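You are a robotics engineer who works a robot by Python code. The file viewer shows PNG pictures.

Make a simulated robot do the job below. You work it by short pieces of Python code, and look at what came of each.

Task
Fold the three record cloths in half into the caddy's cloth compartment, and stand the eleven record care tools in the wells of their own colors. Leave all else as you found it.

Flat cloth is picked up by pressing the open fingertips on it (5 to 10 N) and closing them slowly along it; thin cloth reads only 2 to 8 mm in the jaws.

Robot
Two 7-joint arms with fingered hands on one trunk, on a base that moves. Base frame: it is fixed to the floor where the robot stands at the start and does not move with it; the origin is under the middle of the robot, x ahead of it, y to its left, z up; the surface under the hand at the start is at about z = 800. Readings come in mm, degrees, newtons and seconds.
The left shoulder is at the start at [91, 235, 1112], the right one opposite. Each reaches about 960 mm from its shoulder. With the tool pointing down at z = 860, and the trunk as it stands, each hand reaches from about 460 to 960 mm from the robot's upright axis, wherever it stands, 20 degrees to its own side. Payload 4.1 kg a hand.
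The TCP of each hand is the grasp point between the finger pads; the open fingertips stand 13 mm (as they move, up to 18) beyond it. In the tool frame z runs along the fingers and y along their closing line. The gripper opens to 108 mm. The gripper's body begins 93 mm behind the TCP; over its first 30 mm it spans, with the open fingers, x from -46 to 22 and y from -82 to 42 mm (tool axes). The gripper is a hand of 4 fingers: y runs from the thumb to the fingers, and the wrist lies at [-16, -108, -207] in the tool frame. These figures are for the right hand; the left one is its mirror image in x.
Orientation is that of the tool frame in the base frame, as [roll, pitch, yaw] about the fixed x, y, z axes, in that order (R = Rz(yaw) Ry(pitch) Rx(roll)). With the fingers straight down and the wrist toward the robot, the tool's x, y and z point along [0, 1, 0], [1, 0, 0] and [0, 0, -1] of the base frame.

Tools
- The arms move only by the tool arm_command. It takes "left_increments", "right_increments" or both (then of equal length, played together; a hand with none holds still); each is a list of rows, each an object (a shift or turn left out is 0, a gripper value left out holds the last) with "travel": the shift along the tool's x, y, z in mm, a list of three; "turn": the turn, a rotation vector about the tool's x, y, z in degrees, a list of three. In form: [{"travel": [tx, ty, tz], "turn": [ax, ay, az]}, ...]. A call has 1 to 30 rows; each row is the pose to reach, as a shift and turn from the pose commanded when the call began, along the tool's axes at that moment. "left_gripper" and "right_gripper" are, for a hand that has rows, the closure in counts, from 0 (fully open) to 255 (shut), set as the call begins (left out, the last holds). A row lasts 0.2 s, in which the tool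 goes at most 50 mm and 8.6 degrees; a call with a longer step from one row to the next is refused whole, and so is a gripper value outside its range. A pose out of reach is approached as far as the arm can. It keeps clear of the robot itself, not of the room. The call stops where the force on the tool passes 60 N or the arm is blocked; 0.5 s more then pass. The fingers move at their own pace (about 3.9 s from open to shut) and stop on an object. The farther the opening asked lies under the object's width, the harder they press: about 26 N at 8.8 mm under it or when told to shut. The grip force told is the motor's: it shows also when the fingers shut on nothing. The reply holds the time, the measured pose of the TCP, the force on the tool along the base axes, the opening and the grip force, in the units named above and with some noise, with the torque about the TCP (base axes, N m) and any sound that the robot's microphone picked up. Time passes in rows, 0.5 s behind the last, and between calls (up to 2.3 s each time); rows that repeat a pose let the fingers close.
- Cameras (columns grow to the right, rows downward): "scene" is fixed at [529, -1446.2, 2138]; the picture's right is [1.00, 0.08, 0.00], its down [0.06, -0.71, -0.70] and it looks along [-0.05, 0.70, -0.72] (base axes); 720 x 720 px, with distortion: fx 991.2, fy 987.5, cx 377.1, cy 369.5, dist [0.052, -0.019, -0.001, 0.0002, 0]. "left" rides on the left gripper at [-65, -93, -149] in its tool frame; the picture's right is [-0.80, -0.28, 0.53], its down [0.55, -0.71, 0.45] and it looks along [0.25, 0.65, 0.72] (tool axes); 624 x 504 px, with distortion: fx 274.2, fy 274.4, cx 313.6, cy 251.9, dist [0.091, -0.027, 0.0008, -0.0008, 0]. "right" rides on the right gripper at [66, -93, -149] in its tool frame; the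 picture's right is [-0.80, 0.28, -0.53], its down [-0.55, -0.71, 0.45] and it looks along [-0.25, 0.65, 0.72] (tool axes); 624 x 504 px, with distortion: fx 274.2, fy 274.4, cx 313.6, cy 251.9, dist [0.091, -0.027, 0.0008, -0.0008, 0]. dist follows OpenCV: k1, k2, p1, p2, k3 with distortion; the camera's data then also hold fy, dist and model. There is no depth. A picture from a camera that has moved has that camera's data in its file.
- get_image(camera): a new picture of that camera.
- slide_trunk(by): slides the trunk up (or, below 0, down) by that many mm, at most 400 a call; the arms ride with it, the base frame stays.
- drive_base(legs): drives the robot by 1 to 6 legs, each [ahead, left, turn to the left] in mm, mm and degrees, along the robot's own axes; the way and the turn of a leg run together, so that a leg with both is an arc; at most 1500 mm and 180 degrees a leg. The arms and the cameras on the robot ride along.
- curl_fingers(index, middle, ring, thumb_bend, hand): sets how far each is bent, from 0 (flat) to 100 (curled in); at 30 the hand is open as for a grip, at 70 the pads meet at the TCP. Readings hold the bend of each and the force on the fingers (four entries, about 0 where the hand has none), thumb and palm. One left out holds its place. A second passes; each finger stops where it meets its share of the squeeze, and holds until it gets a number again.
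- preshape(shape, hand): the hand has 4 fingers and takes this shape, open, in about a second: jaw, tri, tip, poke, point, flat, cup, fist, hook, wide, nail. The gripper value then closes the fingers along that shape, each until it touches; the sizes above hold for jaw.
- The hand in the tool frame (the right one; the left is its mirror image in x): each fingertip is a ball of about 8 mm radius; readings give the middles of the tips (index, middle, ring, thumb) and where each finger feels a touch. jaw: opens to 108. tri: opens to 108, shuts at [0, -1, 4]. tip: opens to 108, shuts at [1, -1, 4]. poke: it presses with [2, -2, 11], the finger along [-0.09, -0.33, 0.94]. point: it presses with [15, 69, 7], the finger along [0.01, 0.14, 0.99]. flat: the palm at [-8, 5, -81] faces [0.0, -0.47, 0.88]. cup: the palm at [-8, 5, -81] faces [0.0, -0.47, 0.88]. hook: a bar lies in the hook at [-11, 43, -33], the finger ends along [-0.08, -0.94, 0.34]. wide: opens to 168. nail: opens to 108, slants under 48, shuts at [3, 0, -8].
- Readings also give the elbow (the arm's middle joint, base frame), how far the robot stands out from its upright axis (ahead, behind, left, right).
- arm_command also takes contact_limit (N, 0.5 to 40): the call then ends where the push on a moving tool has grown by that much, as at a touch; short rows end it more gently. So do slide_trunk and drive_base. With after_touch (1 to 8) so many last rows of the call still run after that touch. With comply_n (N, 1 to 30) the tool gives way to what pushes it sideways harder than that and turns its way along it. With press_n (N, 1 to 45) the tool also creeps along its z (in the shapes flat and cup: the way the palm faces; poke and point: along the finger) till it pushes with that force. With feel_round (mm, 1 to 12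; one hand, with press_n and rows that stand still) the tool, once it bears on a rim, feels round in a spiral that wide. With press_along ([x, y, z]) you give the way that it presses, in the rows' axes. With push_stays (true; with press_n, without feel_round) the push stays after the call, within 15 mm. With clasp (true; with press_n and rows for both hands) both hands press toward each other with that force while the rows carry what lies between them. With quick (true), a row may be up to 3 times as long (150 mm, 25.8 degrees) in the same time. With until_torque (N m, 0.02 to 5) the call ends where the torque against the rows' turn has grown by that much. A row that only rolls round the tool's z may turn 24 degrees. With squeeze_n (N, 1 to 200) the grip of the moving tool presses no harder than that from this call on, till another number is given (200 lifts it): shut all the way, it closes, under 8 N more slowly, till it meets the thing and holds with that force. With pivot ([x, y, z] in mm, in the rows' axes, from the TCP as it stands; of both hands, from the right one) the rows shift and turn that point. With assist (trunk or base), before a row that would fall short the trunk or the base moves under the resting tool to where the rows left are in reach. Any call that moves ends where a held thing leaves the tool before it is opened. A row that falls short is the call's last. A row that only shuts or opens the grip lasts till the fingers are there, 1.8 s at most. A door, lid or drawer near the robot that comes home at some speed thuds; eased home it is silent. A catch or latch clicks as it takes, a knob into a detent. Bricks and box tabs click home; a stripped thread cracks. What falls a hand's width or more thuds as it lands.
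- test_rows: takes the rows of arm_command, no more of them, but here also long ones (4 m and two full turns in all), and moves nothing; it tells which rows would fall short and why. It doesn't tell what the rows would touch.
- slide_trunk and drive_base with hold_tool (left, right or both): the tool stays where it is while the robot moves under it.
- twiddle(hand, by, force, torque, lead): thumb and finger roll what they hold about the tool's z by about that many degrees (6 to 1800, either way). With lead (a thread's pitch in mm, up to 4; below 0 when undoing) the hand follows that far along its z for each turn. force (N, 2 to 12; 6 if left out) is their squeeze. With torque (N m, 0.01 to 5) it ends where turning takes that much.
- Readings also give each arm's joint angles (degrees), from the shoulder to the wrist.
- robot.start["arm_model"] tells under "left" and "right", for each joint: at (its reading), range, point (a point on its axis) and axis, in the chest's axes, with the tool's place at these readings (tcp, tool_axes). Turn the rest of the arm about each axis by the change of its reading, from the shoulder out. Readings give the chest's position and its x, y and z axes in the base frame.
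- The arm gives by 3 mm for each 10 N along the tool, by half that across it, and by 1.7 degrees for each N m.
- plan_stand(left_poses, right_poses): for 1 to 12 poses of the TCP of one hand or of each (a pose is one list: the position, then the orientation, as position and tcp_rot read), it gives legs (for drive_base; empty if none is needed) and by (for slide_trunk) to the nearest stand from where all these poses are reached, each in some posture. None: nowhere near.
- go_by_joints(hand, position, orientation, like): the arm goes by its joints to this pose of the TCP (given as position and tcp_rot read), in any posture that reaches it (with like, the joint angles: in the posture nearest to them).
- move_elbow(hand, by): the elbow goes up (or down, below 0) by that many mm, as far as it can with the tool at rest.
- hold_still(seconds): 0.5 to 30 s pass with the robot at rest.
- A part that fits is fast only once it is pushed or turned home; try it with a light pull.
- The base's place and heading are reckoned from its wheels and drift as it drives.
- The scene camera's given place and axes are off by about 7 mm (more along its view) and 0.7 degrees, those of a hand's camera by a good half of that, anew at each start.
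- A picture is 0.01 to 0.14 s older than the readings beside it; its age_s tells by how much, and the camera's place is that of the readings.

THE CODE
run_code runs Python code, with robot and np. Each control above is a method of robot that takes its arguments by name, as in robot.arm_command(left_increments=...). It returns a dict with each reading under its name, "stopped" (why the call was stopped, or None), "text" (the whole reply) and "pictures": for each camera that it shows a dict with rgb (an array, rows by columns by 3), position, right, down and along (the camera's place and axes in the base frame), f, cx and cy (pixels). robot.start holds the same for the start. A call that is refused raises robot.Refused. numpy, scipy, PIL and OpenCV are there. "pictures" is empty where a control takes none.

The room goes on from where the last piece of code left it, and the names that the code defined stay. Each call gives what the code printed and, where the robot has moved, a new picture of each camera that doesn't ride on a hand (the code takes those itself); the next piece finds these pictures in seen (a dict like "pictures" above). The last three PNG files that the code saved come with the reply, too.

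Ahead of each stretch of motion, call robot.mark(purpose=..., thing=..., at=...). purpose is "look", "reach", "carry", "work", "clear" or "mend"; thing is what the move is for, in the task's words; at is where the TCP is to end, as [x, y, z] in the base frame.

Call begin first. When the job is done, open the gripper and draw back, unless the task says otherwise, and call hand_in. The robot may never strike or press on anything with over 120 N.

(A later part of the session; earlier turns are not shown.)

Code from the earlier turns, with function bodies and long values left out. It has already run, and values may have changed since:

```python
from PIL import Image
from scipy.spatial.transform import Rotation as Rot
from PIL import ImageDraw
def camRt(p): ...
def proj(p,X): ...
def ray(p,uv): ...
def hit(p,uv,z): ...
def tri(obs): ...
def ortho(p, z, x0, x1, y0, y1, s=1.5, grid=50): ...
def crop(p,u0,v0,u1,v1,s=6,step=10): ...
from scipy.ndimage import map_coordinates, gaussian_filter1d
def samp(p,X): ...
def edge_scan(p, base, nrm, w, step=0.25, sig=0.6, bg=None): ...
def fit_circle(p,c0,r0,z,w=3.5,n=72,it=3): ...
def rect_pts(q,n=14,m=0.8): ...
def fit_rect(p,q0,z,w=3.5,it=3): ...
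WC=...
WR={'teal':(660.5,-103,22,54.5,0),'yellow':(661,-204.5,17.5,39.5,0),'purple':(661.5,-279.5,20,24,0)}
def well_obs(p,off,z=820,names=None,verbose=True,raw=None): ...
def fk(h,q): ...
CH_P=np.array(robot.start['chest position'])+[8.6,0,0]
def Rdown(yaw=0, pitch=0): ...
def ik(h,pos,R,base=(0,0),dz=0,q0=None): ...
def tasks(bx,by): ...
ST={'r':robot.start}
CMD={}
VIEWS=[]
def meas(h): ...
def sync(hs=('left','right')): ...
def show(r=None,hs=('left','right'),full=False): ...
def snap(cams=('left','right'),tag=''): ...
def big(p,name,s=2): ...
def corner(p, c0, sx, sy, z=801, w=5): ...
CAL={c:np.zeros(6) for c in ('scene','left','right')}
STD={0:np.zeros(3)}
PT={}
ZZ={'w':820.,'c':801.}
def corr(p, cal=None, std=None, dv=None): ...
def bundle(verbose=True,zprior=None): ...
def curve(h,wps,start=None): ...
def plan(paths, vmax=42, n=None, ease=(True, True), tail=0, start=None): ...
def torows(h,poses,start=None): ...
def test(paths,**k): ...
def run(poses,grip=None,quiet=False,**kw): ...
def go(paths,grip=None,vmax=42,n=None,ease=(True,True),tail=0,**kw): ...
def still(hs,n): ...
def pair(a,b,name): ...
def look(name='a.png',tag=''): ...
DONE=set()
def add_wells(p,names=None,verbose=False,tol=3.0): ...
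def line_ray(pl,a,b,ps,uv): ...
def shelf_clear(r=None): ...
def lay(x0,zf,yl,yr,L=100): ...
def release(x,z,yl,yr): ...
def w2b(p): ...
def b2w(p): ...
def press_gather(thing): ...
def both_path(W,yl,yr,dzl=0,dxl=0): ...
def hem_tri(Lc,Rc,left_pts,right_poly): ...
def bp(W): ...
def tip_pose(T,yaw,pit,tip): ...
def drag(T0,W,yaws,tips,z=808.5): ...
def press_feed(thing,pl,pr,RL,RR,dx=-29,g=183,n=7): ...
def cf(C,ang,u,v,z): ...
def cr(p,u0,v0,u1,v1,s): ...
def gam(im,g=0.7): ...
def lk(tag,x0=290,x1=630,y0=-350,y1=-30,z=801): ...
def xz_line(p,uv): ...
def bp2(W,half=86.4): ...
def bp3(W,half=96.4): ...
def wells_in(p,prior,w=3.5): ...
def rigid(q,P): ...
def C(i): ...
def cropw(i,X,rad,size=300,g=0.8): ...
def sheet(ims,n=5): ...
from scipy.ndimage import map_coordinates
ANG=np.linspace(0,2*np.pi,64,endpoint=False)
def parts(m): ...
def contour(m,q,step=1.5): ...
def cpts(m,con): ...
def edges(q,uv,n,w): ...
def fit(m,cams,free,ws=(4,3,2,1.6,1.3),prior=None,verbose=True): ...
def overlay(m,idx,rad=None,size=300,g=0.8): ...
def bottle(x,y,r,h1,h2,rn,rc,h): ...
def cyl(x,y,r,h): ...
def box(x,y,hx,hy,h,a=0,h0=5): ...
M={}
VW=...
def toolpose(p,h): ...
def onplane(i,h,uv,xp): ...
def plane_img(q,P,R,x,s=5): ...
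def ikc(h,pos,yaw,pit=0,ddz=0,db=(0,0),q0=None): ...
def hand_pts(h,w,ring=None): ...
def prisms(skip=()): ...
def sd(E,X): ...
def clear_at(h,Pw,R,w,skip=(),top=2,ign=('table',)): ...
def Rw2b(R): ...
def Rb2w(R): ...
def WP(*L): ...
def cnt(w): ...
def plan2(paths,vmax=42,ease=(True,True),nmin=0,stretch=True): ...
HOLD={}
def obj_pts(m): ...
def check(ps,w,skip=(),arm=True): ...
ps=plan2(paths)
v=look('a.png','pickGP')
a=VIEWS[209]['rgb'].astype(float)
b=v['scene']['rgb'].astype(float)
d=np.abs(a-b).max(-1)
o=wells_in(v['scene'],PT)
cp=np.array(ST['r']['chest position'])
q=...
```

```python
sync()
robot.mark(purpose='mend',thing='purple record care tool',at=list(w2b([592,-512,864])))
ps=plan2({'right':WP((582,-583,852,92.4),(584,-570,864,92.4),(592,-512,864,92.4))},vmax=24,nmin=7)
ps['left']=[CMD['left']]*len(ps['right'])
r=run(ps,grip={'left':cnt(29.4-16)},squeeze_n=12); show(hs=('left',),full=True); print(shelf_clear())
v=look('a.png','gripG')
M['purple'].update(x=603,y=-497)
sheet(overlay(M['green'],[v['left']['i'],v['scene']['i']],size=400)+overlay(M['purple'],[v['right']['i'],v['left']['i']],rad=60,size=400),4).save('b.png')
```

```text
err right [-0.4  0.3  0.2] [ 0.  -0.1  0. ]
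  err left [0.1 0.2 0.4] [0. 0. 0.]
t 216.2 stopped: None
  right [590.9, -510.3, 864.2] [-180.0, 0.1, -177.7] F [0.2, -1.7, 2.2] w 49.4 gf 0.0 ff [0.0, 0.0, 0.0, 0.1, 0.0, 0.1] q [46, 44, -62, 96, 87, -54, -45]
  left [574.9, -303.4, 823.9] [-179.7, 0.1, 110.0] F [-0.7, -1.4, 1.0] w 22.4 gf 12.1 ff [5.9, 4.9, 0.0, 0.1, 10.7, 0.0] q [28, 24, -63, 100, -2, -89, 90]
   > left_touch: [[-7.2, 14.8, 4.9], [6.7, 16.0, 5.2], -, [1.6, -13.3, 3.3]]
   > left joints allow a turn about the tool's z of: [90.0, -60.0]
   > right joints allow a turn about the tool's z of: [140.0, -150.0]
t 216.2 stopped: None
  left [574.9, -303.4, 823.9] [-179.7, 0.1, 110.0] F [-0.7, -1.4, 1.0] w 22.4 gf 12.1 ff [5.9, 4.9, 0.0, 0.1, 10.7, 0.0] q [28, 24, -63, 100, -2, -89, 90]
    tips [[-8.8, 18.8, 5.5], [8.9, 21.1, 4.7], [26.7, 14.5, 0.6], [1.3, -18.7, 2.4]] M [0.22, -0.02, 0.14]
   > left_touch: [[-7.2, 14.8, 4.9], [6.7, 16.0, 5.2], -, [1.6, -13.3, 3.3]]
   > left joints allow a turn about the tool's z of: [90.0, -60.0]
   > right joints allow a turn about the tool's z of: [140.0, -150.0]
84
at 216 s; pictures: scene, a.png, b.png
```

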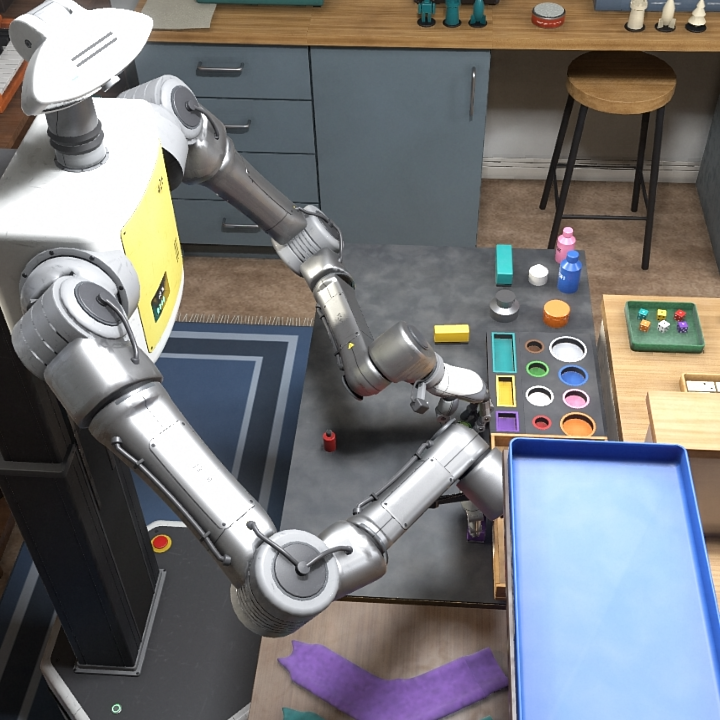

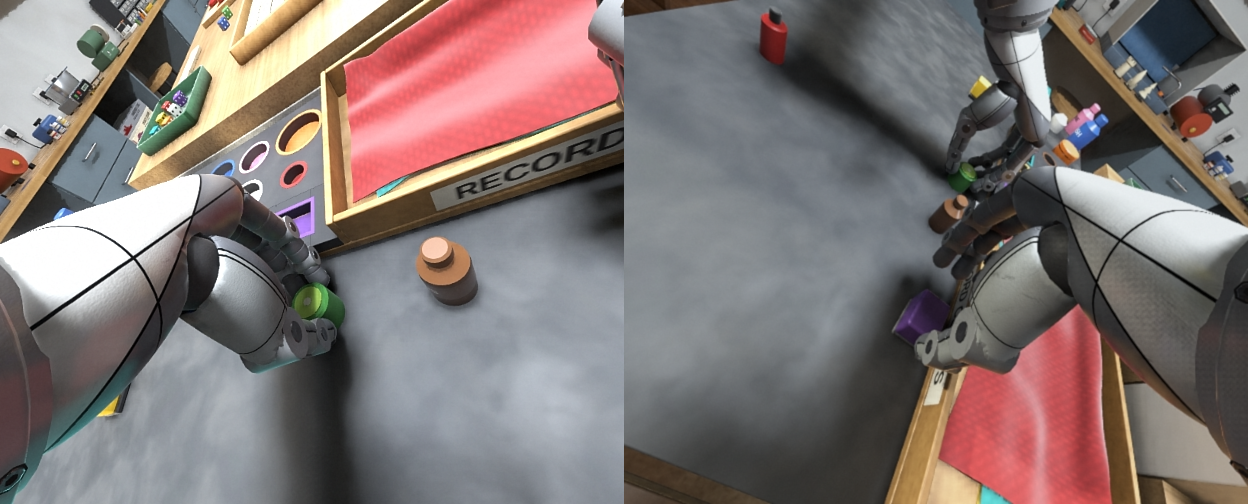

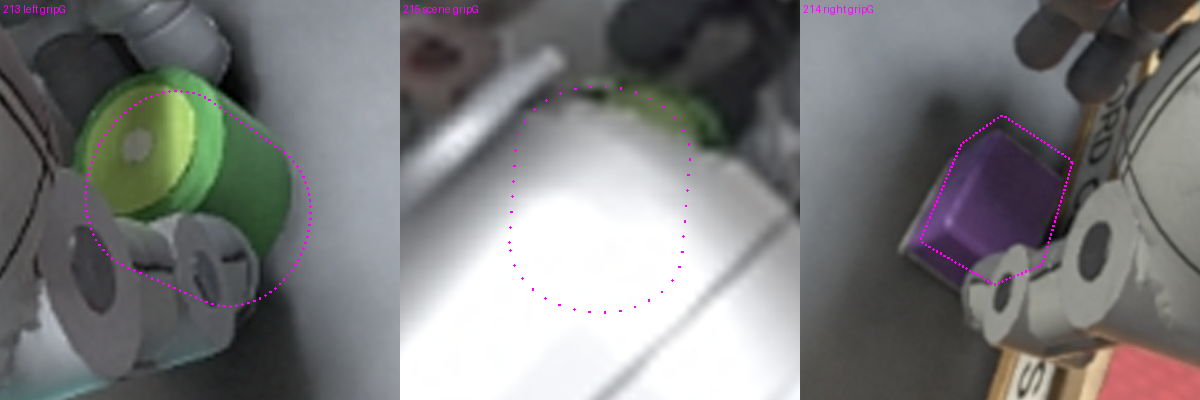

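```python
_parts0=parts
def parts(m):
    Ps=_parts0(m)
    if m.get('tx',0) or m.get('ty',0):
        c=np.array([m['x'],m['y'],m['z']]); Rt=Rot.from_rotvec(np.radians([m.get('tx',0),m.get('ty',0),0])).as_matrix(); Ps=[(P-c)@Rt.T+c for P in Ps]
    return Ps
for m in M.values(): m.setdefault('tx',0.); m.setdefault('ty',0.)
def occl(q,hs=('left','right'),grow=1.0):
    # mask out outline points that a finger or thumb hides
    st=q['state']; cir=[]
    for h in hs:
        P,R=toolpose(q,h); tips=np.array(st[h+'_fingertips']); w=-2*tips[3][1]-16
        S=hand_pts(h,w)[54:72]; S=np.vstack([S,[np.r_[t,8.5] for t in tips]])
        X=P+S[:,:3]@R.T; uv=proj(q,X); dep=(X-q['position'])@q['along']; rng=np.linalg.norm(X-q['position'],axis=1)
        for j in range(18):
            if dep[j]>10: cir.append((uv[j],(S[j,3]+2.0)*q['f']/dep[j]*grow))
    q=dict(q); q['mask']=lambda u: np.all([np.linalg.norm(u-c,axis=1)>r for c,r in cir],0) if cir else np.ones(len(u),bool); return q
qr=occl(C(v['right']['i'])); ql=occl(C(v['left']['i'])); qs=C(v['scene']['i'])
M['purple'].update(x=604,y=-504); fit(M['purple'],[qr],['x','y','a'],ws=(5,4,3,2,1.5))
g0=dict(M['green']); g0.update(x=578,y=-301.5); fit(g0,[ql],['x','y'],ws=(4,3,2,1.5))
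g1=dict(g0); fit(g1,[ql],['x','y','tx','ty'],ws=(2,1.5,1.3))
sheet(overlay(g0,[ql['i']],size=500)+overlay(g1,[ql['i']],size=500)+overlay(M['purple'],[qr['i'],qs['i']],size=500,g=0.6),2).save('b.png')
print(toolpose(ql,'left')[0])
```

```text
{'x': 601.2, 'y': -503.7, 'a': -2.4} med px 0.15 [89]
{'x': 578.7, 'y': -302.0} med px 0.38 [67]
{'x': 581.5, 'y': -299.8, 'tx': 10.9, 'ty': -7.2} med px 0.17 [70]
[ 575.19100409 -304.8531825   823.9       ]
at 216 s; pictures: b.png
```

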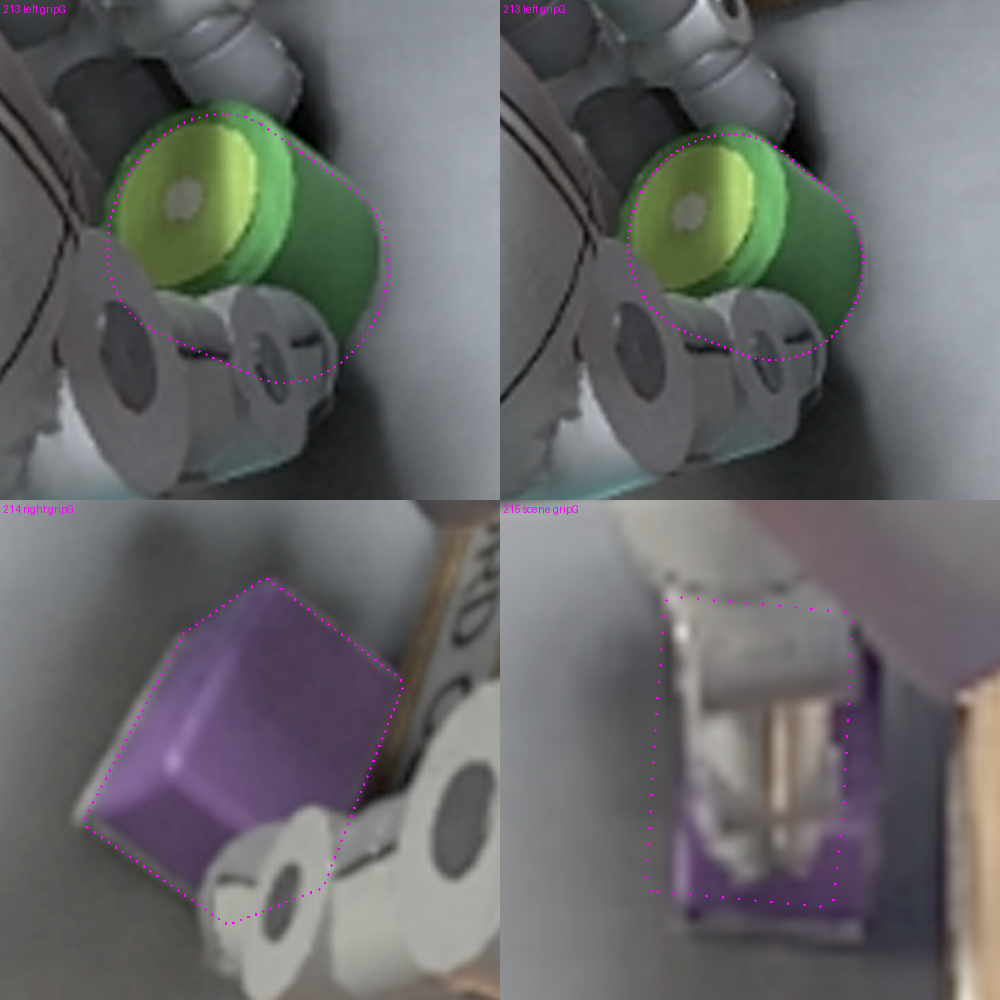

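```python
HUE=dict(green=(60,160,70),purple=(150,90,210),red=(200,40,40),brown=(150,100,70),yellow=(230,200,50),teal=(50,190,175),blue=(50,100,200),pink=(230,140,180),orange=(230,130,50))
for k,c in HUE.items():
    c=np.array(c,float); c-=c.mean(); M[k]['hue']=c/np.linalg.norm(c)
_edges0=edges; CUR={}
def edges(q,uv,n,w):
    hue=CUR.get('hue')
    if hue is None: return _edges0(q,uv,n,w)
    ts=np.arange(-w,w+1e-6,0.2); P=uv[:,None,:]+n[:,None,:]*ts[None,:,None]
    im=q['rgb'].astype(float)@hue; c=map_coordinates(im,[P[...,1],P[...,0]],order=1,mode='nearest')
    c=gaussian_filter1d(c,2.0,axis=1); G=-np.gradient(c,axis=1)/0.2
    out=map_coordinates(im,[uv[:,1:2]+n[:,1:2]*(ts+2.0),uv[:,0:1]+n[:,0:1]*(ts+2.0)],order=1,mode='nearest')
    G=G*np.exp(-0.5*(ts/(w*1.2))**2)*(out<0.45*np.maximum(c.max(1,keepdims=True),1)+3); i=G.argmax(1)
    ok=(i>0)&(i<len(ts)-1)&(G.max(1)>2.5)&(uv[:,0]>2)&(uv[:,1]>2)&(uv[:,0]<im.shape[1]-3)&(uv[:,1]<im.shape[0]-3)
    return ts[i],ok
_fit0=fit
def fit(m,cams,free,color=True,**kw):
    CUR['hue']=m.get('hue') if color else None
    try: return _fit0(m,cams,free,**kw)
    finally: CUR['hue']=None
po=dict(M['purple']); po.update(x=581.8,y=-581.8,a=2.4)
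fit(po,[C(i) for i in VW['purple']],['x','y','hx','hy','h','a','h0'],ws=(2.5,2,1.5,1.5))
for k in('hx','hy','h','h0'): M['purple'][k]=po[k]
def single(k,i,m=None,start=None,ws=(5,4,3,2,1.5,1.3),color=True):
    m=dict(m or M[k]); q=occl(C(i)) if VIEWS[i]['cam']!='scene' else C(i)
    if start is not None: m['x']+=start[0]; m['y']+=start[1]
    print(k,i,VIEWS[i]['cam'],end=' '); fit(m,[q],['x','y']+(['a'] if m['kind']=='box' else []),ws=ws,color=color); return m
res={}
for k,idx in [('red',(206,212,118,142,174,214)),('brown',(191,207,175,171,210,211)),('green',(191,207,195,210,211))]:
    for i in idx: res[k,i]=single(k,i,start=(-4,3) if i in(211,214) else None,color=(k!='red' or i in(206,212,214)))
for i in (214,215): res['purple',i]=single('purple',i,start=(4,-3) if i==215 else None)
sheet(overlay(res['red',214],[214],size=300)+overlay(res['brown',211],[211],size=300)+overlay(res['green',211],[211],size=300)+overlay(res['brown',210],[210],size=300)+overlay(res['green',210],[210],size=300)+overlay(res['purple',214],[214],size=300)+overlay(res['purple',215],[215],size=300)+overlay(po,[208,174,191],size=300),5).save('b.png')
```

```text
{'x': 582.0, 'y': -582.4, 'hx': 13.6, 'hy': 17.4, 'h': 30.6, 'a': 2.6, 'h0': 6.1} med px 0.24 [59, 133, 120, 140, 117, 132]
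red 206 scene {'x': 350.9, 'y': -341.4} med px 0.09 [47]
red 212 scene {'x': 351.1, 'y': -341.2} med px 0.10 [47]
red 118 right {'x': 351.1, 'y': -341.4} med px 0.10 [139]
red 142 right {'x': 351.0, 'y': -341.9} med px 0.10 [141]
red 174 left {'x': 350.9, 'y': -341.5} med px 0.13 [122]
red 214 right {'x': 347.4, 'y': -337.6} med px 0.10 [90]
brown 191 scene {'x': 584.3, 'y': -388.7} med px 0.10 [61]
brown 207 left {'x': 584.2, 'y': -388.4} med px 0.10 [151]
brown 175 right {'x': 584.5, 'y': -388.5} med px 0.17 [91]
brown 171 left {'x': 584.3, 'y': -388.5} med px 0.10 [178]
brown 210 left {'x': 583.9, 'y': -386.8} med px 0.10 [170]
brown 211 right {'x': 579.4, 'y': -383.6} med px 0.11 [95]
green 191 scene {'x': 576.1, 'y': -302.9} med px 0.11 [44]
green 207 left {'x': 575.9, 'y': -304.0} med px 0.10 [86]
green 195 left {'x': 575.9, 'y': -303.9} med px 0.10 [96]
green 210 left {'x': 575.6, 'y': -302.4} med px 0.11 [78]
green 211 right {'x': 570.9, 'y': -299.7} med px 0.11 [54]
purple 214 right {'x': 601.1, 'y': -503.1, 'a': -3.4} med px 0.10 [90]
purple 215 scene {'x': 604.7, 'y': -507.4, 'a': -1.4} med px 0.11 [32]
at 216 s; pictures: b.png
```

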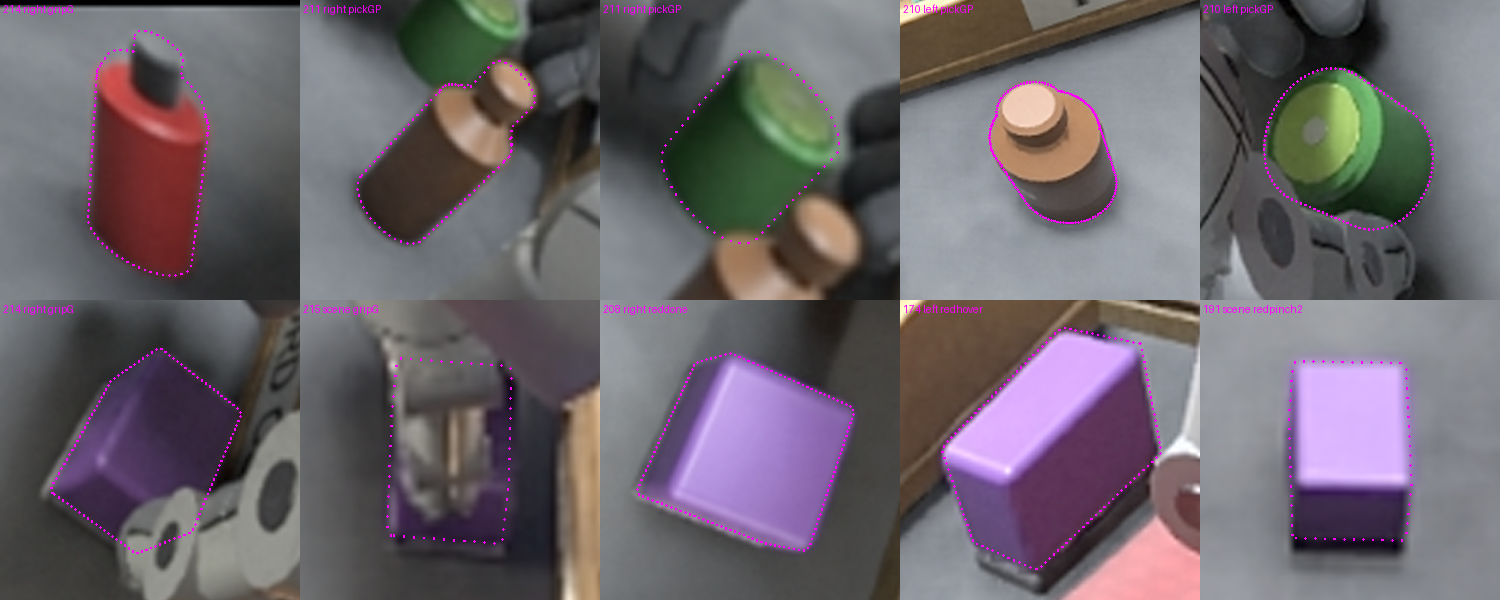

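```python
for (k,i),m in res.items():
    if k=='green' and i==191: continue
    X=np.array([m['x'],m['y'],818.]); VIEWS[i]['obs']['t_'+k]=proj(C(i),X[None])[0]; PT.setdefault('t_'+k,X)
del VIEWS[214]['obs']['t_purple'], VIEWS[215]['obs']['t_purple']; del PT['t_purple']
add_wells(VIEWS[210],tol=3.5); add_wells(VIEWS[212])
old={k:x.copy() for k,x in PT.items()}
bundle(zprior=(801,1),verbose=False); bundle(zprior=(801,1),verbose=False)
print({k:np.round(x,2).tolist() for k,x in CAL.items()},STD,ZZ)
print({k:np.round(PT[k]-old[k],1).tolist() for k in PT if k[:2] in('w_','t_')})
print([(p['i'],np.round(p['dv'],2).tolist()) for p in VIEWS[205:] if 'dv' in p])
```

```text
left pickGP [('red', [-0.2, 1.9]), ('pink', [-0.5, 1.6]), ('orange', [-0.4, 1.7])]
scene pickGP [('brown', [0.0, -0.2]), ('green', [0.0, -0.1]), ('white', [0.1, -0.1]), ('red', [-0.1, 0.2]), ('silver', [0.0, -0.1]), ('blue', [-0.1, 0.2]), ('pink', [0.1, 0.1]), ('yellow', [0.1, -0.1]), ('purple', [-0.3, 0.4])]
{'scene': [-0.15, 0.27, -0.66, -3.63, 2.71, 1.83], 'left': [0.1, 0.02, 0.11, 1.44, 0.32, -2.95], 'right': [0.3, 0.11, 0.15, -3.45, 4.35, -4.53]} {0: array([0., 0., 0.]), 1: array([ 0.04938467, -1.20379208,  0.1026446 ])} {'w': np.float64(822.8829065395986), 'c': np.float64(800.9984880828395)}
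{'w_blue': [-4.1, -0.2, 0.0], 'w_brown': [-4.0, -0.2, 0.0], 'w_green': [-4.0, -0.2, 0.0], 'w_orange': [-4.1, -0.2, 0.0], 'w_pink': [-4.0, -0.2, 0.0], 'w_purple': [-4.1, -0.2, 0.0], 'w_red': [-4.1, -0.2, 0.0], 'w_silver': [-4.0, -0.2, 0.0], 'w_teal': [-4.0, -0.2, 0.0], 'w_white': [-4.0, -0.2, 0.0], 'w_yellow': [-4.0, -0.2, 0.0], 't_red': [-3.9, -0.0, 0.0], 't_brown': [-4.2, 0.0, 0.2], 't_green': [-4.1, -0.2, 0.0]}
[(207, [0.0, 0.01, 0.0, -0.0, 0.04, 0.0]), (210, [0.0, -0.0, 0.0, -0.07, -0.1, -0.02]), (211, [0.04, -0.03, -0.02, 0.31, -0.09, -0.05]), (214, [-0.02, 0.02, 0.0, -0.13, -0.04, 0.06])]
at 216 s; pictures: none, as the robot has not moved
```

```python
for m in M.values(): m['x']-=4.05; m['y']-=0.15
Wl={k:PT['w_'+k].copy() for k in list(WC)+list(WR)}
_pr0=prisms
def prisms(skip=()):
    return [e if e[0] in M else e[:2]+(e[2]-4,)+e[3:] for e in _pr0(skip)]
print({k:np.round(w[:2],1).tolist() for k,w in Wl.items()})
for k,idx in [('blue',(0,1,3,6,7,21,22)),('pink',(0,3,6,21,22)),('orange',(0,1,3,21,22,195,201)),('white',(0,1,3,21,22,195)),('silver',(0,1,3,6,7,21,192)),('teal',(0,3,6,7,22,192)),('yellow',(191,192,212,182)),('brown',(191,207,175,171,210,211)),('red',(206,212,214))]:
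    print(k,end=' '); fit(M[k],[C(i) for i in idx],['x','y']+(['a'] if M[k]['kind']=='box' else []),ws=(2,1.5,1.3))
M['purple'].update(x=601,y=-507,a=-3); fit(M['purple'],[occl(C(214)),C(215)],['x','y','a'],ws=(3,2,1.5))
ql=occl(C(213))
g0=dict(M['green']); g0.update(x=575,y=-303.5); fit(g0,[ql],['x','y'],ws=(4,3,2,1.5))
g1=dict(g0); fit(g1,[ql],['x','y','z'],ws=(3,2,1.5,1.3))
g2=dict(g0); fit(g2,[ql],['x','y','tx','ty'],ws=(3,2,1.5,1.3))
g3=dict(M['green']); fit(g3,[occl(C(210)),C(207),C(195),C(211)],['x','y','r','h'],ws=(2,1.5,1.3))
sheet(overlay(g0,[213],size=380)+overlay(g1,[213],size=380)+overlay(g2,[213],size=380)+overlay(g3,[210],size=380)+overlay(g0,[214],size=380)+overlay(g1,[214],size=380)+overlay(g2,[214],size=380)+overlay(g3,[211],size=380),4).save('b.png')
```

```text
{'brown': [709.7, -88.1], 'green': [712.6, -148.2], 'white': [713.8, -216.1], 'red': [715.0, -280.2], 'silver': [771.7, -92.1], 'blue': [777.0, -161.0], 'pink': [778.0, -219.0], 'orange': [777.1, -283.1], 'teal': [651.9, -107.3], 'yellow': [653.6, -207.2], 'purple': [654.9, -281.2]}
blue {'x': 786.0, 'y': 114.9} med px 0.11 [92, 119, 82, 124, 135, 116, 117]
pink {'x': 782.9, 'y': 204.7} med px 0.10 [52, 67, 97, 63, 78]
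orange {'x': 756.4, 'y': 14.6} med px 0.10 [60, 88, 63, 71, 61, 87, 97]
white {'x': 726.2, 'y': 134.4} med px 0.10 [64, 93, 70, 77, 86, 88]
silver {'x': 655.2, 'y': 28.3} med px 0.10 [81, 139, 124, 157, 115, 124, 87]
teal {'x': 656.7, 'y': 156.2, 'a': 0.5} med px 0.11 [73, 100, 125, 186, 152, 106]
yellow {'x': 553.0, 'y': -56.1, 'a': 5.6} med px 0.11 [68, 111, 68, 68]
brown {'x': 580.2, 'y': -388.6} med px 0.10 [61, 151, 93, 178, 170, 95]
red {'x': 347.1, 'y': -341.4} med px 0.11 [47, 47, 92]
{'x': 600.9, 'y': -507.0, 'a': -3.0} med px 0.11 [87, 32]
{'x': 577.2, 'y': -302.5} med px 0.12 [70]
{'x': 578.0, 'y': -301.7, 'z': 798.4} med px 0.11 [70]
{'x': 577.7, 'y': -301.9, 'tx': 3.9, 'ty': -2.0} med px 0.10 [70]
{'x': 571.9, 'y': -303.9, 'r': 14.8, 'h': 24.2} med px 0.10 [76, 86, 96, 60]
at 216 s; pictures: b.png
```

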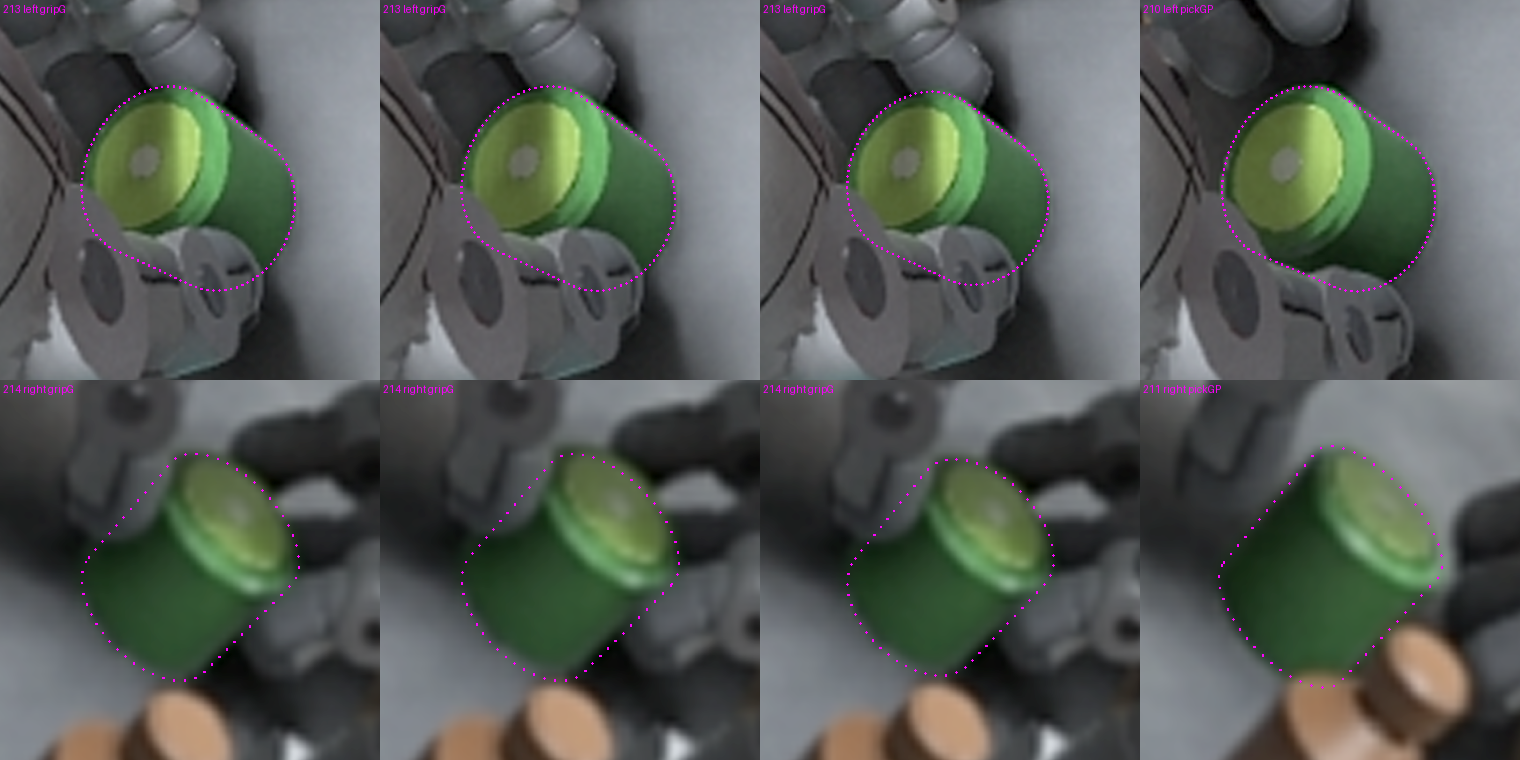

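```python
M['green'].update(x=577.2,y=-302.5,h=24.3,r=14.8)
def wpose(h): p,R=meas(h); return b2w(p),Rb2w(R)
def take(h,k):
    m=M[k]; P,R=wpose(h); c=np.array([m['x'],m['y'],m['z']]); Ro=Rot.from_rotvec(np.radians([m['tx'],m['ty'],0])).as_matrix()@Rot.from_euler('z',m.get('a',0),degrees=True).as_matrix()
    HOLD[h]=dict(k=k,d=R.T@(c-P),Ro=R.T@Ro,pts=(obj_pts(m)-P)@R); print(h,k,'in hand',np.round(HOLD[h]['d'],1))
def held(h):
    H=HOLD[h]; P,R=wpose(h); m=dict(M[H['k']]); c=P+R@H['d']; Ro=R@H['Ro']; up=Ro[:,2]
    m.update(x=c[0],y=c[1],z=c[2],tx=float(np.degrees(-up[1])),ty=float(np.degrees(up[0])))
    if m['kind']=='box': m['a']=float(np.degrees(np.arctan2(Ro[1,0],Ro[0,0])))
    return m
def at(h,X,yaw,pit=0):
    R=Rdown(yaw,pit); return (w2b(np.array(X,float)-R@HOLD[h]['d']),Rw2b(R))
take('left','green')
robot.mark(purpose='mend',thing='purple record care tool',at=list(w2b([601,-507,858])))
r=robot.curl_fingers(ring=100,hand='right'); ST['r']=r; show(hs=('right',),full=True)
W=Wl['green']; g=M['green']; pu=M['purple']
paths={'left':[at('left',(g['x'],g['y'],822),20),at('left',(590,-285,856),20),at('left',(690,-172,856),17),at('left',(W[0],W[1],842),16),at('left',(W[0],W[1],829),16)],
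       'right':WP((pu['x'],pu['y'],860,87))}
ps=plan2(paths,vmax=36,stretch=False); ok=check(ps,{'left':24,'right':50})
```

```text
left green in hand [ 1.5  2.9 23.9]
t 217.5 stopped: None
  right [590.9, -510.7, 864.2] [-180.0, 0.1, -177.7] F [0.2, -1.6, 2.2] w 53.7 gf 0.0 ff [0.0, 0.0, 0.0, 0.1, 0.0, 0.0] q [46, 44, -62, 96, 87, -54, -45]
    tips [[9.9, 34.3, 4.7], [-10.5, 33.7, 3.4], [-29.8, 8.0, -6.0], [-2.2, -34.2, 3.0]] M [-0.04, -0.21, 0.1]
   > left_mean force: [-0.62, -1.51, 0.75]
   > left_touch: [[-7.1, 14.1, 3.8], [6.8, 15.1, 5.0], -, [1.3, -13.4, 3.0]]
   > right_mean force: [0.27, -1.66, 2.19]
left 10 rows; hand [('caddy', (10.7, 1)), ('table', (15.9, 1)), ('nearwall', (17.0, 1)), ('sidewall', (18.0, 1))] held [('caddy', (5.9, 10)), ('nearwall', (35.9, 2)), ('sidewall', (36.3, 2))]
   joints end [ 47  44 -74  88  22 -62  88] margin 21 shelf 349
right 10 rows; hand [('nearwall', (11.5, 4)), ('comp', (13.5, 4)), ('purple', (21.9, 3))] held []
   joints end [ 46  43 -62  94  85 -52 -40] margin 50 shelf 83
   every row is in reach
at 217 s; pictures: scene
```

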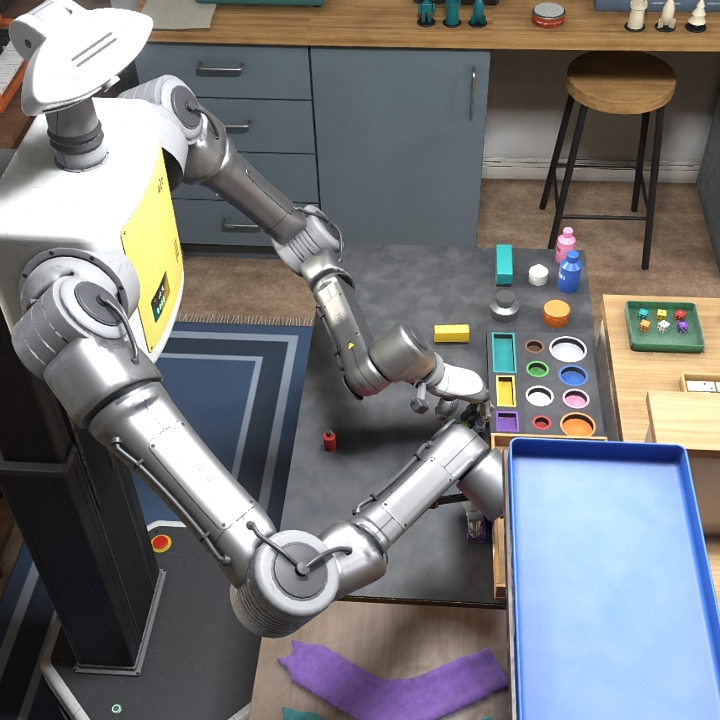

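```python
robot.mark(purpose='carry',thing='green record care tool',at=list(ps['left'][-1][0]))
r=run(ps); show(hs=('right',),full=True); print(r['right_bend'])
v=look('a.png','hoverG')
def inspect_held(h,v,free=('x','y'),name='b.png',extra=()):
    m=held(h); m0=dict(m); q=occl(C(v[h]['i'])); cams=[q]+[C(i) for i in extra]
    fr=list(free)+(['a'] if m['kind']=='box' else [])
    fit(m,cams,fr,ws=(3,2,1.5,1.3)); W=Wl[m0 and HOLD[h]['k']]
    m2=dict(m); fit(m2,cams,fr+['tx','ty'],ws=(2,1.5,1.3))
    print('expected',np.round([m0['x'],m0['y'],m0['z']],1),'seen-expected',np.round([m['x']-m0['x'],m['y']-m0['y']],1),'seen-well',np.round([m['x']-W[0],m['y']-W[1]],1),'a',round(m.get('a',0),1))
    ims=[]
    for i in (v[h]['i'],v['scene']['i']):
        o=overlay(m,[i],size=500,g=0.7,rad=max(50,m.get('hy',0)*1.7,m['h']*0.9))
        if not o: continue
        im=o[0]; Ps=np.vstack(parts(m)); _,Mx,qq=cropw(i,(Ps.max(0)+Ps.min(0))/2,max(50,m.get('hy',0)*1.7,m['h']*0.9),500); d=ImageDraw.Draw(im); k=HOLD[h]['k']
        B=np.c_[W[0]+(WC[k][2]-0.3)*np.cos(ANG),W[1]+(WC[k][2]-0.3)*np.sin(ANG)] if k in WC else rect_pts(np.r_[W[:2],WR[k][2:]])[0]
        for u in proj(qq,np.c_[B,np.full(len(B),ZZ['w'])])@Mx[:,:2].T+Mx[:,2]: d.ellipse([u[0]-1,u[1]-1,u[0]+1,u[1]+1],fill=(255,255,0))
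        ims.append(im)
    sheet(ims,2).save(name); return m,m2
mg,mg2=inspect_held('left',v)
gam(cr(v['right'],250,180,430,400,4.5),0.6).save('c.png')
```

```text
err left [0.8 0.1 0.8] [ 0.3 -0.2 -0.2]
  err right [-0.2  1.   0.8] [ 0.2 -0.2  0.3]
t 220.7 stopped: None
  left [711.1, -149.2, 853.7] [179.7, -0.2, 105.7] F [0.2, -1.2, 0.0] w 23.8 gf 8.4 ff [4.3, 3.9, 0.0, 0.0, 7.4, 0.0] q [36, 36, -54, 87, 14, -68, 73]
  right [600.1, -504.6, 860.8] [179.8, 0.2, 177.2] F [2.1, -1.3, 0.3] w 53.7 gf 0.0 ff [0.0, 0.0, 0.0, 0.0, 0.1, 0.0] q [46, 44, -63, 96, 84, -50, -39]
   > left_touch: [[-6.2, 14.0, 3.9], [6.4, 15.4, 4.2], -, [1.0, -13.9, 3.3]]
   > left joints allow a turn about the tool's z of: [60.0, -100.0]
   > right joints allow a turn about the tool's z of: [170.0, -160.0]
t 220.7 stopped: None
  right [600.1, -504.6, 860.8] [179.8, 0.2, 177.2] F [2.1, -1.3, 0.3] w 53.7 gf 0.0 ff [0.0, 0.0, 0.0, 0.0, 0.1, 0.0] q [46, 44, -63, 96, 84, -50, -39]
    tips [[9.9, 34.3, 4.7], [-10.5, 33.7, 3.4], [-24.6, -24.7, -49.3], [-2.2, -34.2, 3.0]] M [-0.03, 0.15, 0.25]
   > left_touch: [[-6.2, 14.0, 3.9], [6.4, 15.4, 4.2], -, [1.0, -13.9, 3.3]]
   > left joints allow a turn about the tool's z of: [60.0, -100.0]
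   > right joints allow a turn about the tool's z of: [170.0, -160.0]
[51.0, 51.0, 92.0, 51.0]
{'x': 713.0, 'y': -148.1} med px 0.10 [56]
{'x': 712.8, 'y': -148.2, 'tx': -0.0, 'ty': 0.2} med px 0.10 [57]
expected [ 713.5 -148.   829.8] seen-expected [-0.5 -0.1] seen-well [0.3 0.1] a 0
at 221 s; pictures: scene, a.png, b.png, c.png
```

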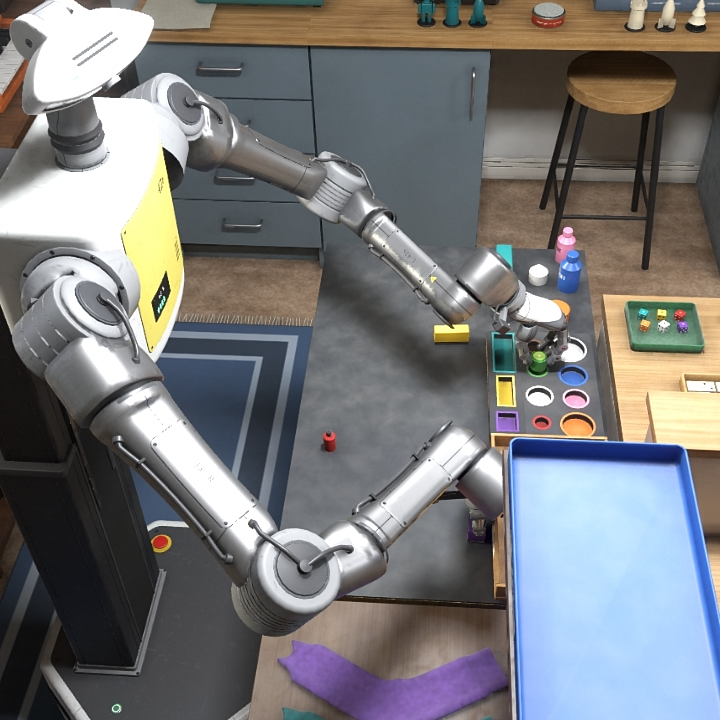

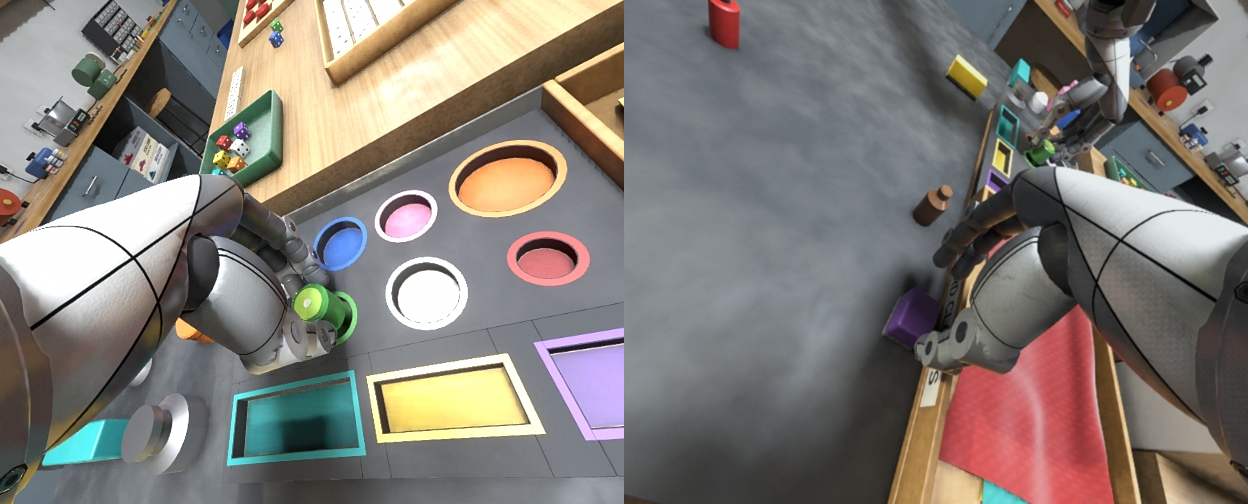

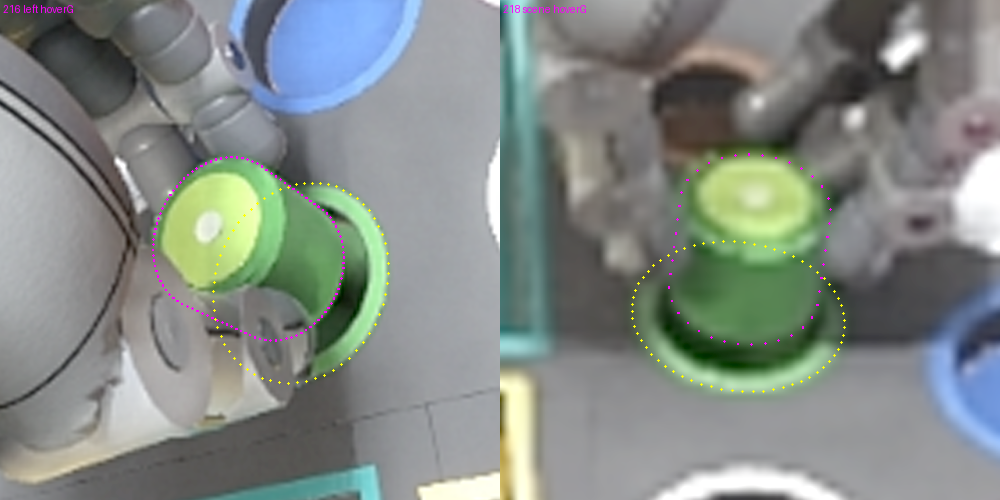

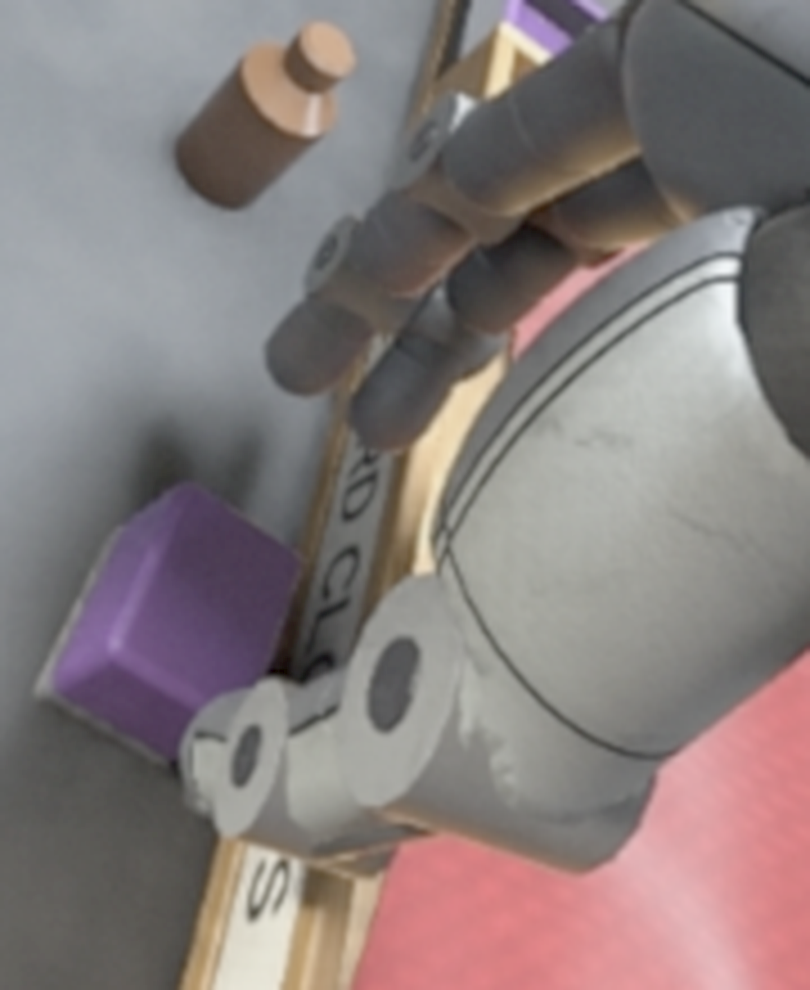

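```python
def lower(h,m,zb,n=None):
    # rows that bring the seen tool m straight into its well, base at height zb
    W=Wl[HOLD[h]['k']]; p,R=CMD[h]; d=np.array([W[0]-m['x'],W[1]-m['y'],zb-m['z']]); R2=R
    if m['kind']=='box':
        da=(0.8-m['a']+90)%180-90; Rz=Rot.from_euler('z',da,degrees=True).as_matrix(); R2=Rz@R; c=R@HOLD[h]['d']; d=d+c-Rz@c
    return [(p+d*[1,1,0.2],R2),(p+d*[1,1,0.55],R2),(p+d*[1,1,0.85],R2),(p+d,R2)]
robot.mark(purpose='carry',thing='green record care tool',at=list(CMD['left'][0]-[0,0,17.5]))
pr,Rr=WP((pu['x']-0.8,pu['y']-0.8,827.5,87))[0]; p0=CMD['right'][0]
ps={'left':lower('left',mg,812.4),'right':[(pr*[1,1,0]+[0,0,p0[2]+(pr[2]-p0[2])*u],Rr) for u in(0.25,0.55,0.85,1)]}
r=run(ps,contact_limit=7)
v=look('a.png','inG')
sheet(overlay(held('left'),[v['left']['i'],v['scene']['i']],size=400)+overlay(M['purple'],[v['right']['i']],size=400,g=0.6),3).save('b.png')
```

```text
err left [0.5 0.2 1.8] [ 0.3 -0.2 -0.3]
  err right [-0.1  0.2  0.2] [ 0.2 -0.1  0.2]
t 222.5 stopped: None
  left [710.5, -149.2, 837.2] [179.7, -0.2, 105.6] F [0.2, -0.3, 0.9] w 24.0 gf 9.6 ff [4.5, 4.3, 0.0, 0.1, 8.0, 0.0] q [35, 35, -54, 85, 13, -66, 74]
  right [599.4, -506.2, 827.7] [179.8, 0.1, 177.1] F [-0.1, -0.6, 2.2] w 53.7 gf 0.0 ff [0.1, 0.1, 0.0, 0.0, 0.1, 0.0] q [45, 42, -64, 92, 84, -49, -43]
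   > left_touch: [[-5.8, 14.0, 3.9], [6.9, 14.6, 4.0], -, [0.9, -14.0, 3.1]]
   > left joints allow a turn about the tool's z of: [60.0, -100.0]
   > right joints allow a turn about the tool's z of: [180.0, -150.0]
at 223 s; pictures: scene, a.png, b.png
```

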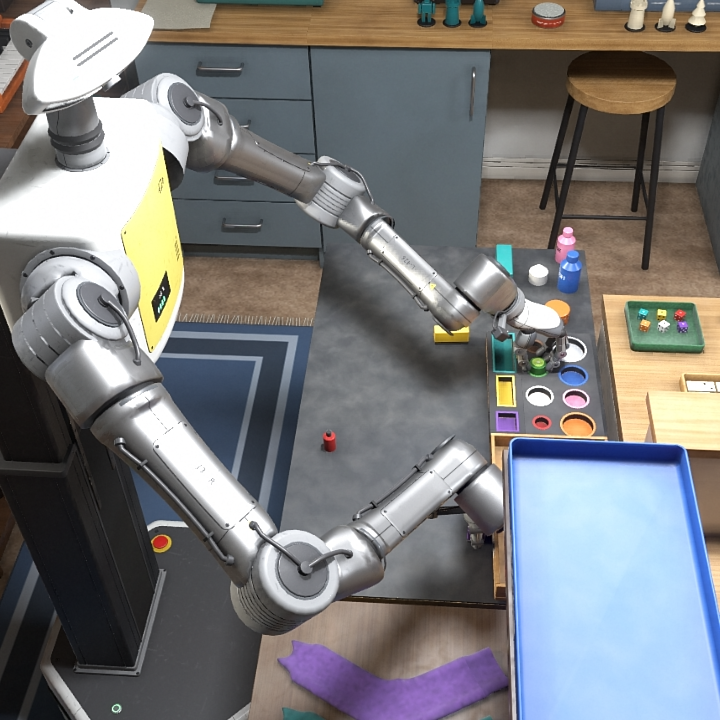

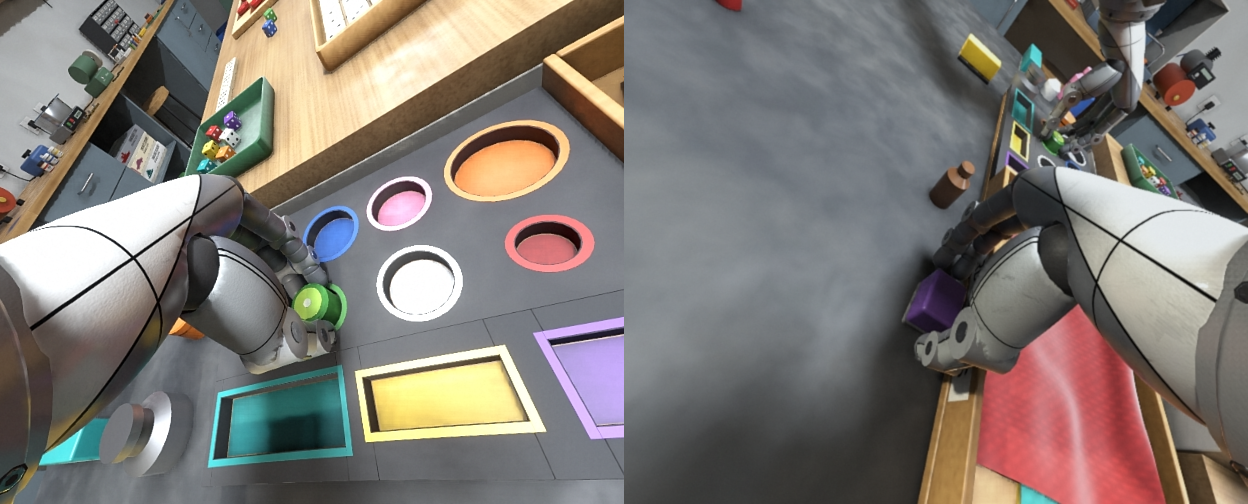

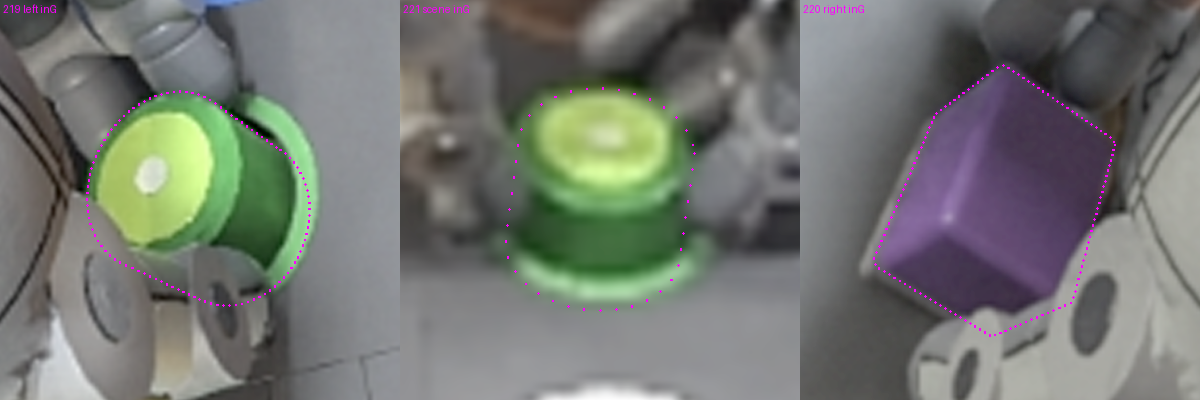

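```python
def seat(h):
    k=HOLD.pop(h)['k']; W=Wl[k]; M[k].update(x=W[0],y=W[1],z=810.5,tx=0.,ty=0.); DONE.add(k)
    if M[k]['kind']=='box': M[k]['a']=0.8
robot.mark(purpose='clear',thing='green record care tool',at=list(CMD['left'][0]))
r=run(still(('left',),1),grip={'left':cnt(38)},quiet=True); show(hs=('left',)); seat('left')
robot.mark(purpose='reach',thing='purple record care tool',at=list(CMD['right'][0]))
r=robot.curl_fingers(index=68,middle=68,thumb_bend=68,hand='right'); ST['r']=r; show(hs=('right',),full=True); print(r['right_bend'])
v=look('a.png','gripP')
pu=M['purple']; fit(pu,[occl(C(v['right']['i']))],['x','y','a'],ws=(4,3,2,1.5,1.3))
sheet(overlay(M['green'],[v['left']['i'],v['scene']['i']],size=400)+overlay(M['purple'],[v['right']['i']],size=400,g=0.6),3).save('b.png')
```

```text
t 224.0 stopped: None
  left [710.6, -149.1, 836.9] [179.7, -0.2, 105.7] F [0.0, -0.2, 2.3] w 41.6 gf 5.7 ff [0.0, 0.7, 0.0, 0.0, 0.7, 0.1] q [35, 35, -54, 85, 13, -66, 74]
   > left_mean force: [0.34, -0.29, 2.28]
   > left_touch: [-, [12.9, 25.7, 12.4], -, [-1.5, -34.0, 13.6]]
   > right_mean force: [-0.07, -0.65, 2.15]
   > left joints allow a turn about the tool's z of: [60.0, -100.0]
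t 225.3 stopped: None
  right [599.8, -506.9, 829.9] [179.7, 0.3, 177.1] F [-0.3, -2.5, 6.3] w 34.6 gf 7.6 ff [3.1, 3.5, 0.0, 0.1, 8.7, 0.1] q [45, 42, -64, 92, 84, -49, -43]
    tips [[12.3, 29.3, 6.4], [-9.4, 29.4, 9.5], [-26.8, -9.7, -68.6], [-1.1, -17.9, 4.4]] M [-0.19, -0.12, 0.11]
   > left_mean force: [0.03, -0.11, 2.37]
   > left_touch: [-, -, -, [-0.7, -32.9, 13.1]]
   > right_mean force: [-0.1, -1.46, 3.62]
   > right_touch: [[11.8, 24.1, 6.9], [-8.6, 24.8, 7.8], -, [-0.8, -11.4, 5.4]]
[51.0, 52.0, 100.0, 66.0]
{'x': 601.2, 'y': -501.1, 'a': -2.6} med px 0.12 [70]
at 225 s; pictures: scene, a.png, b.png
```

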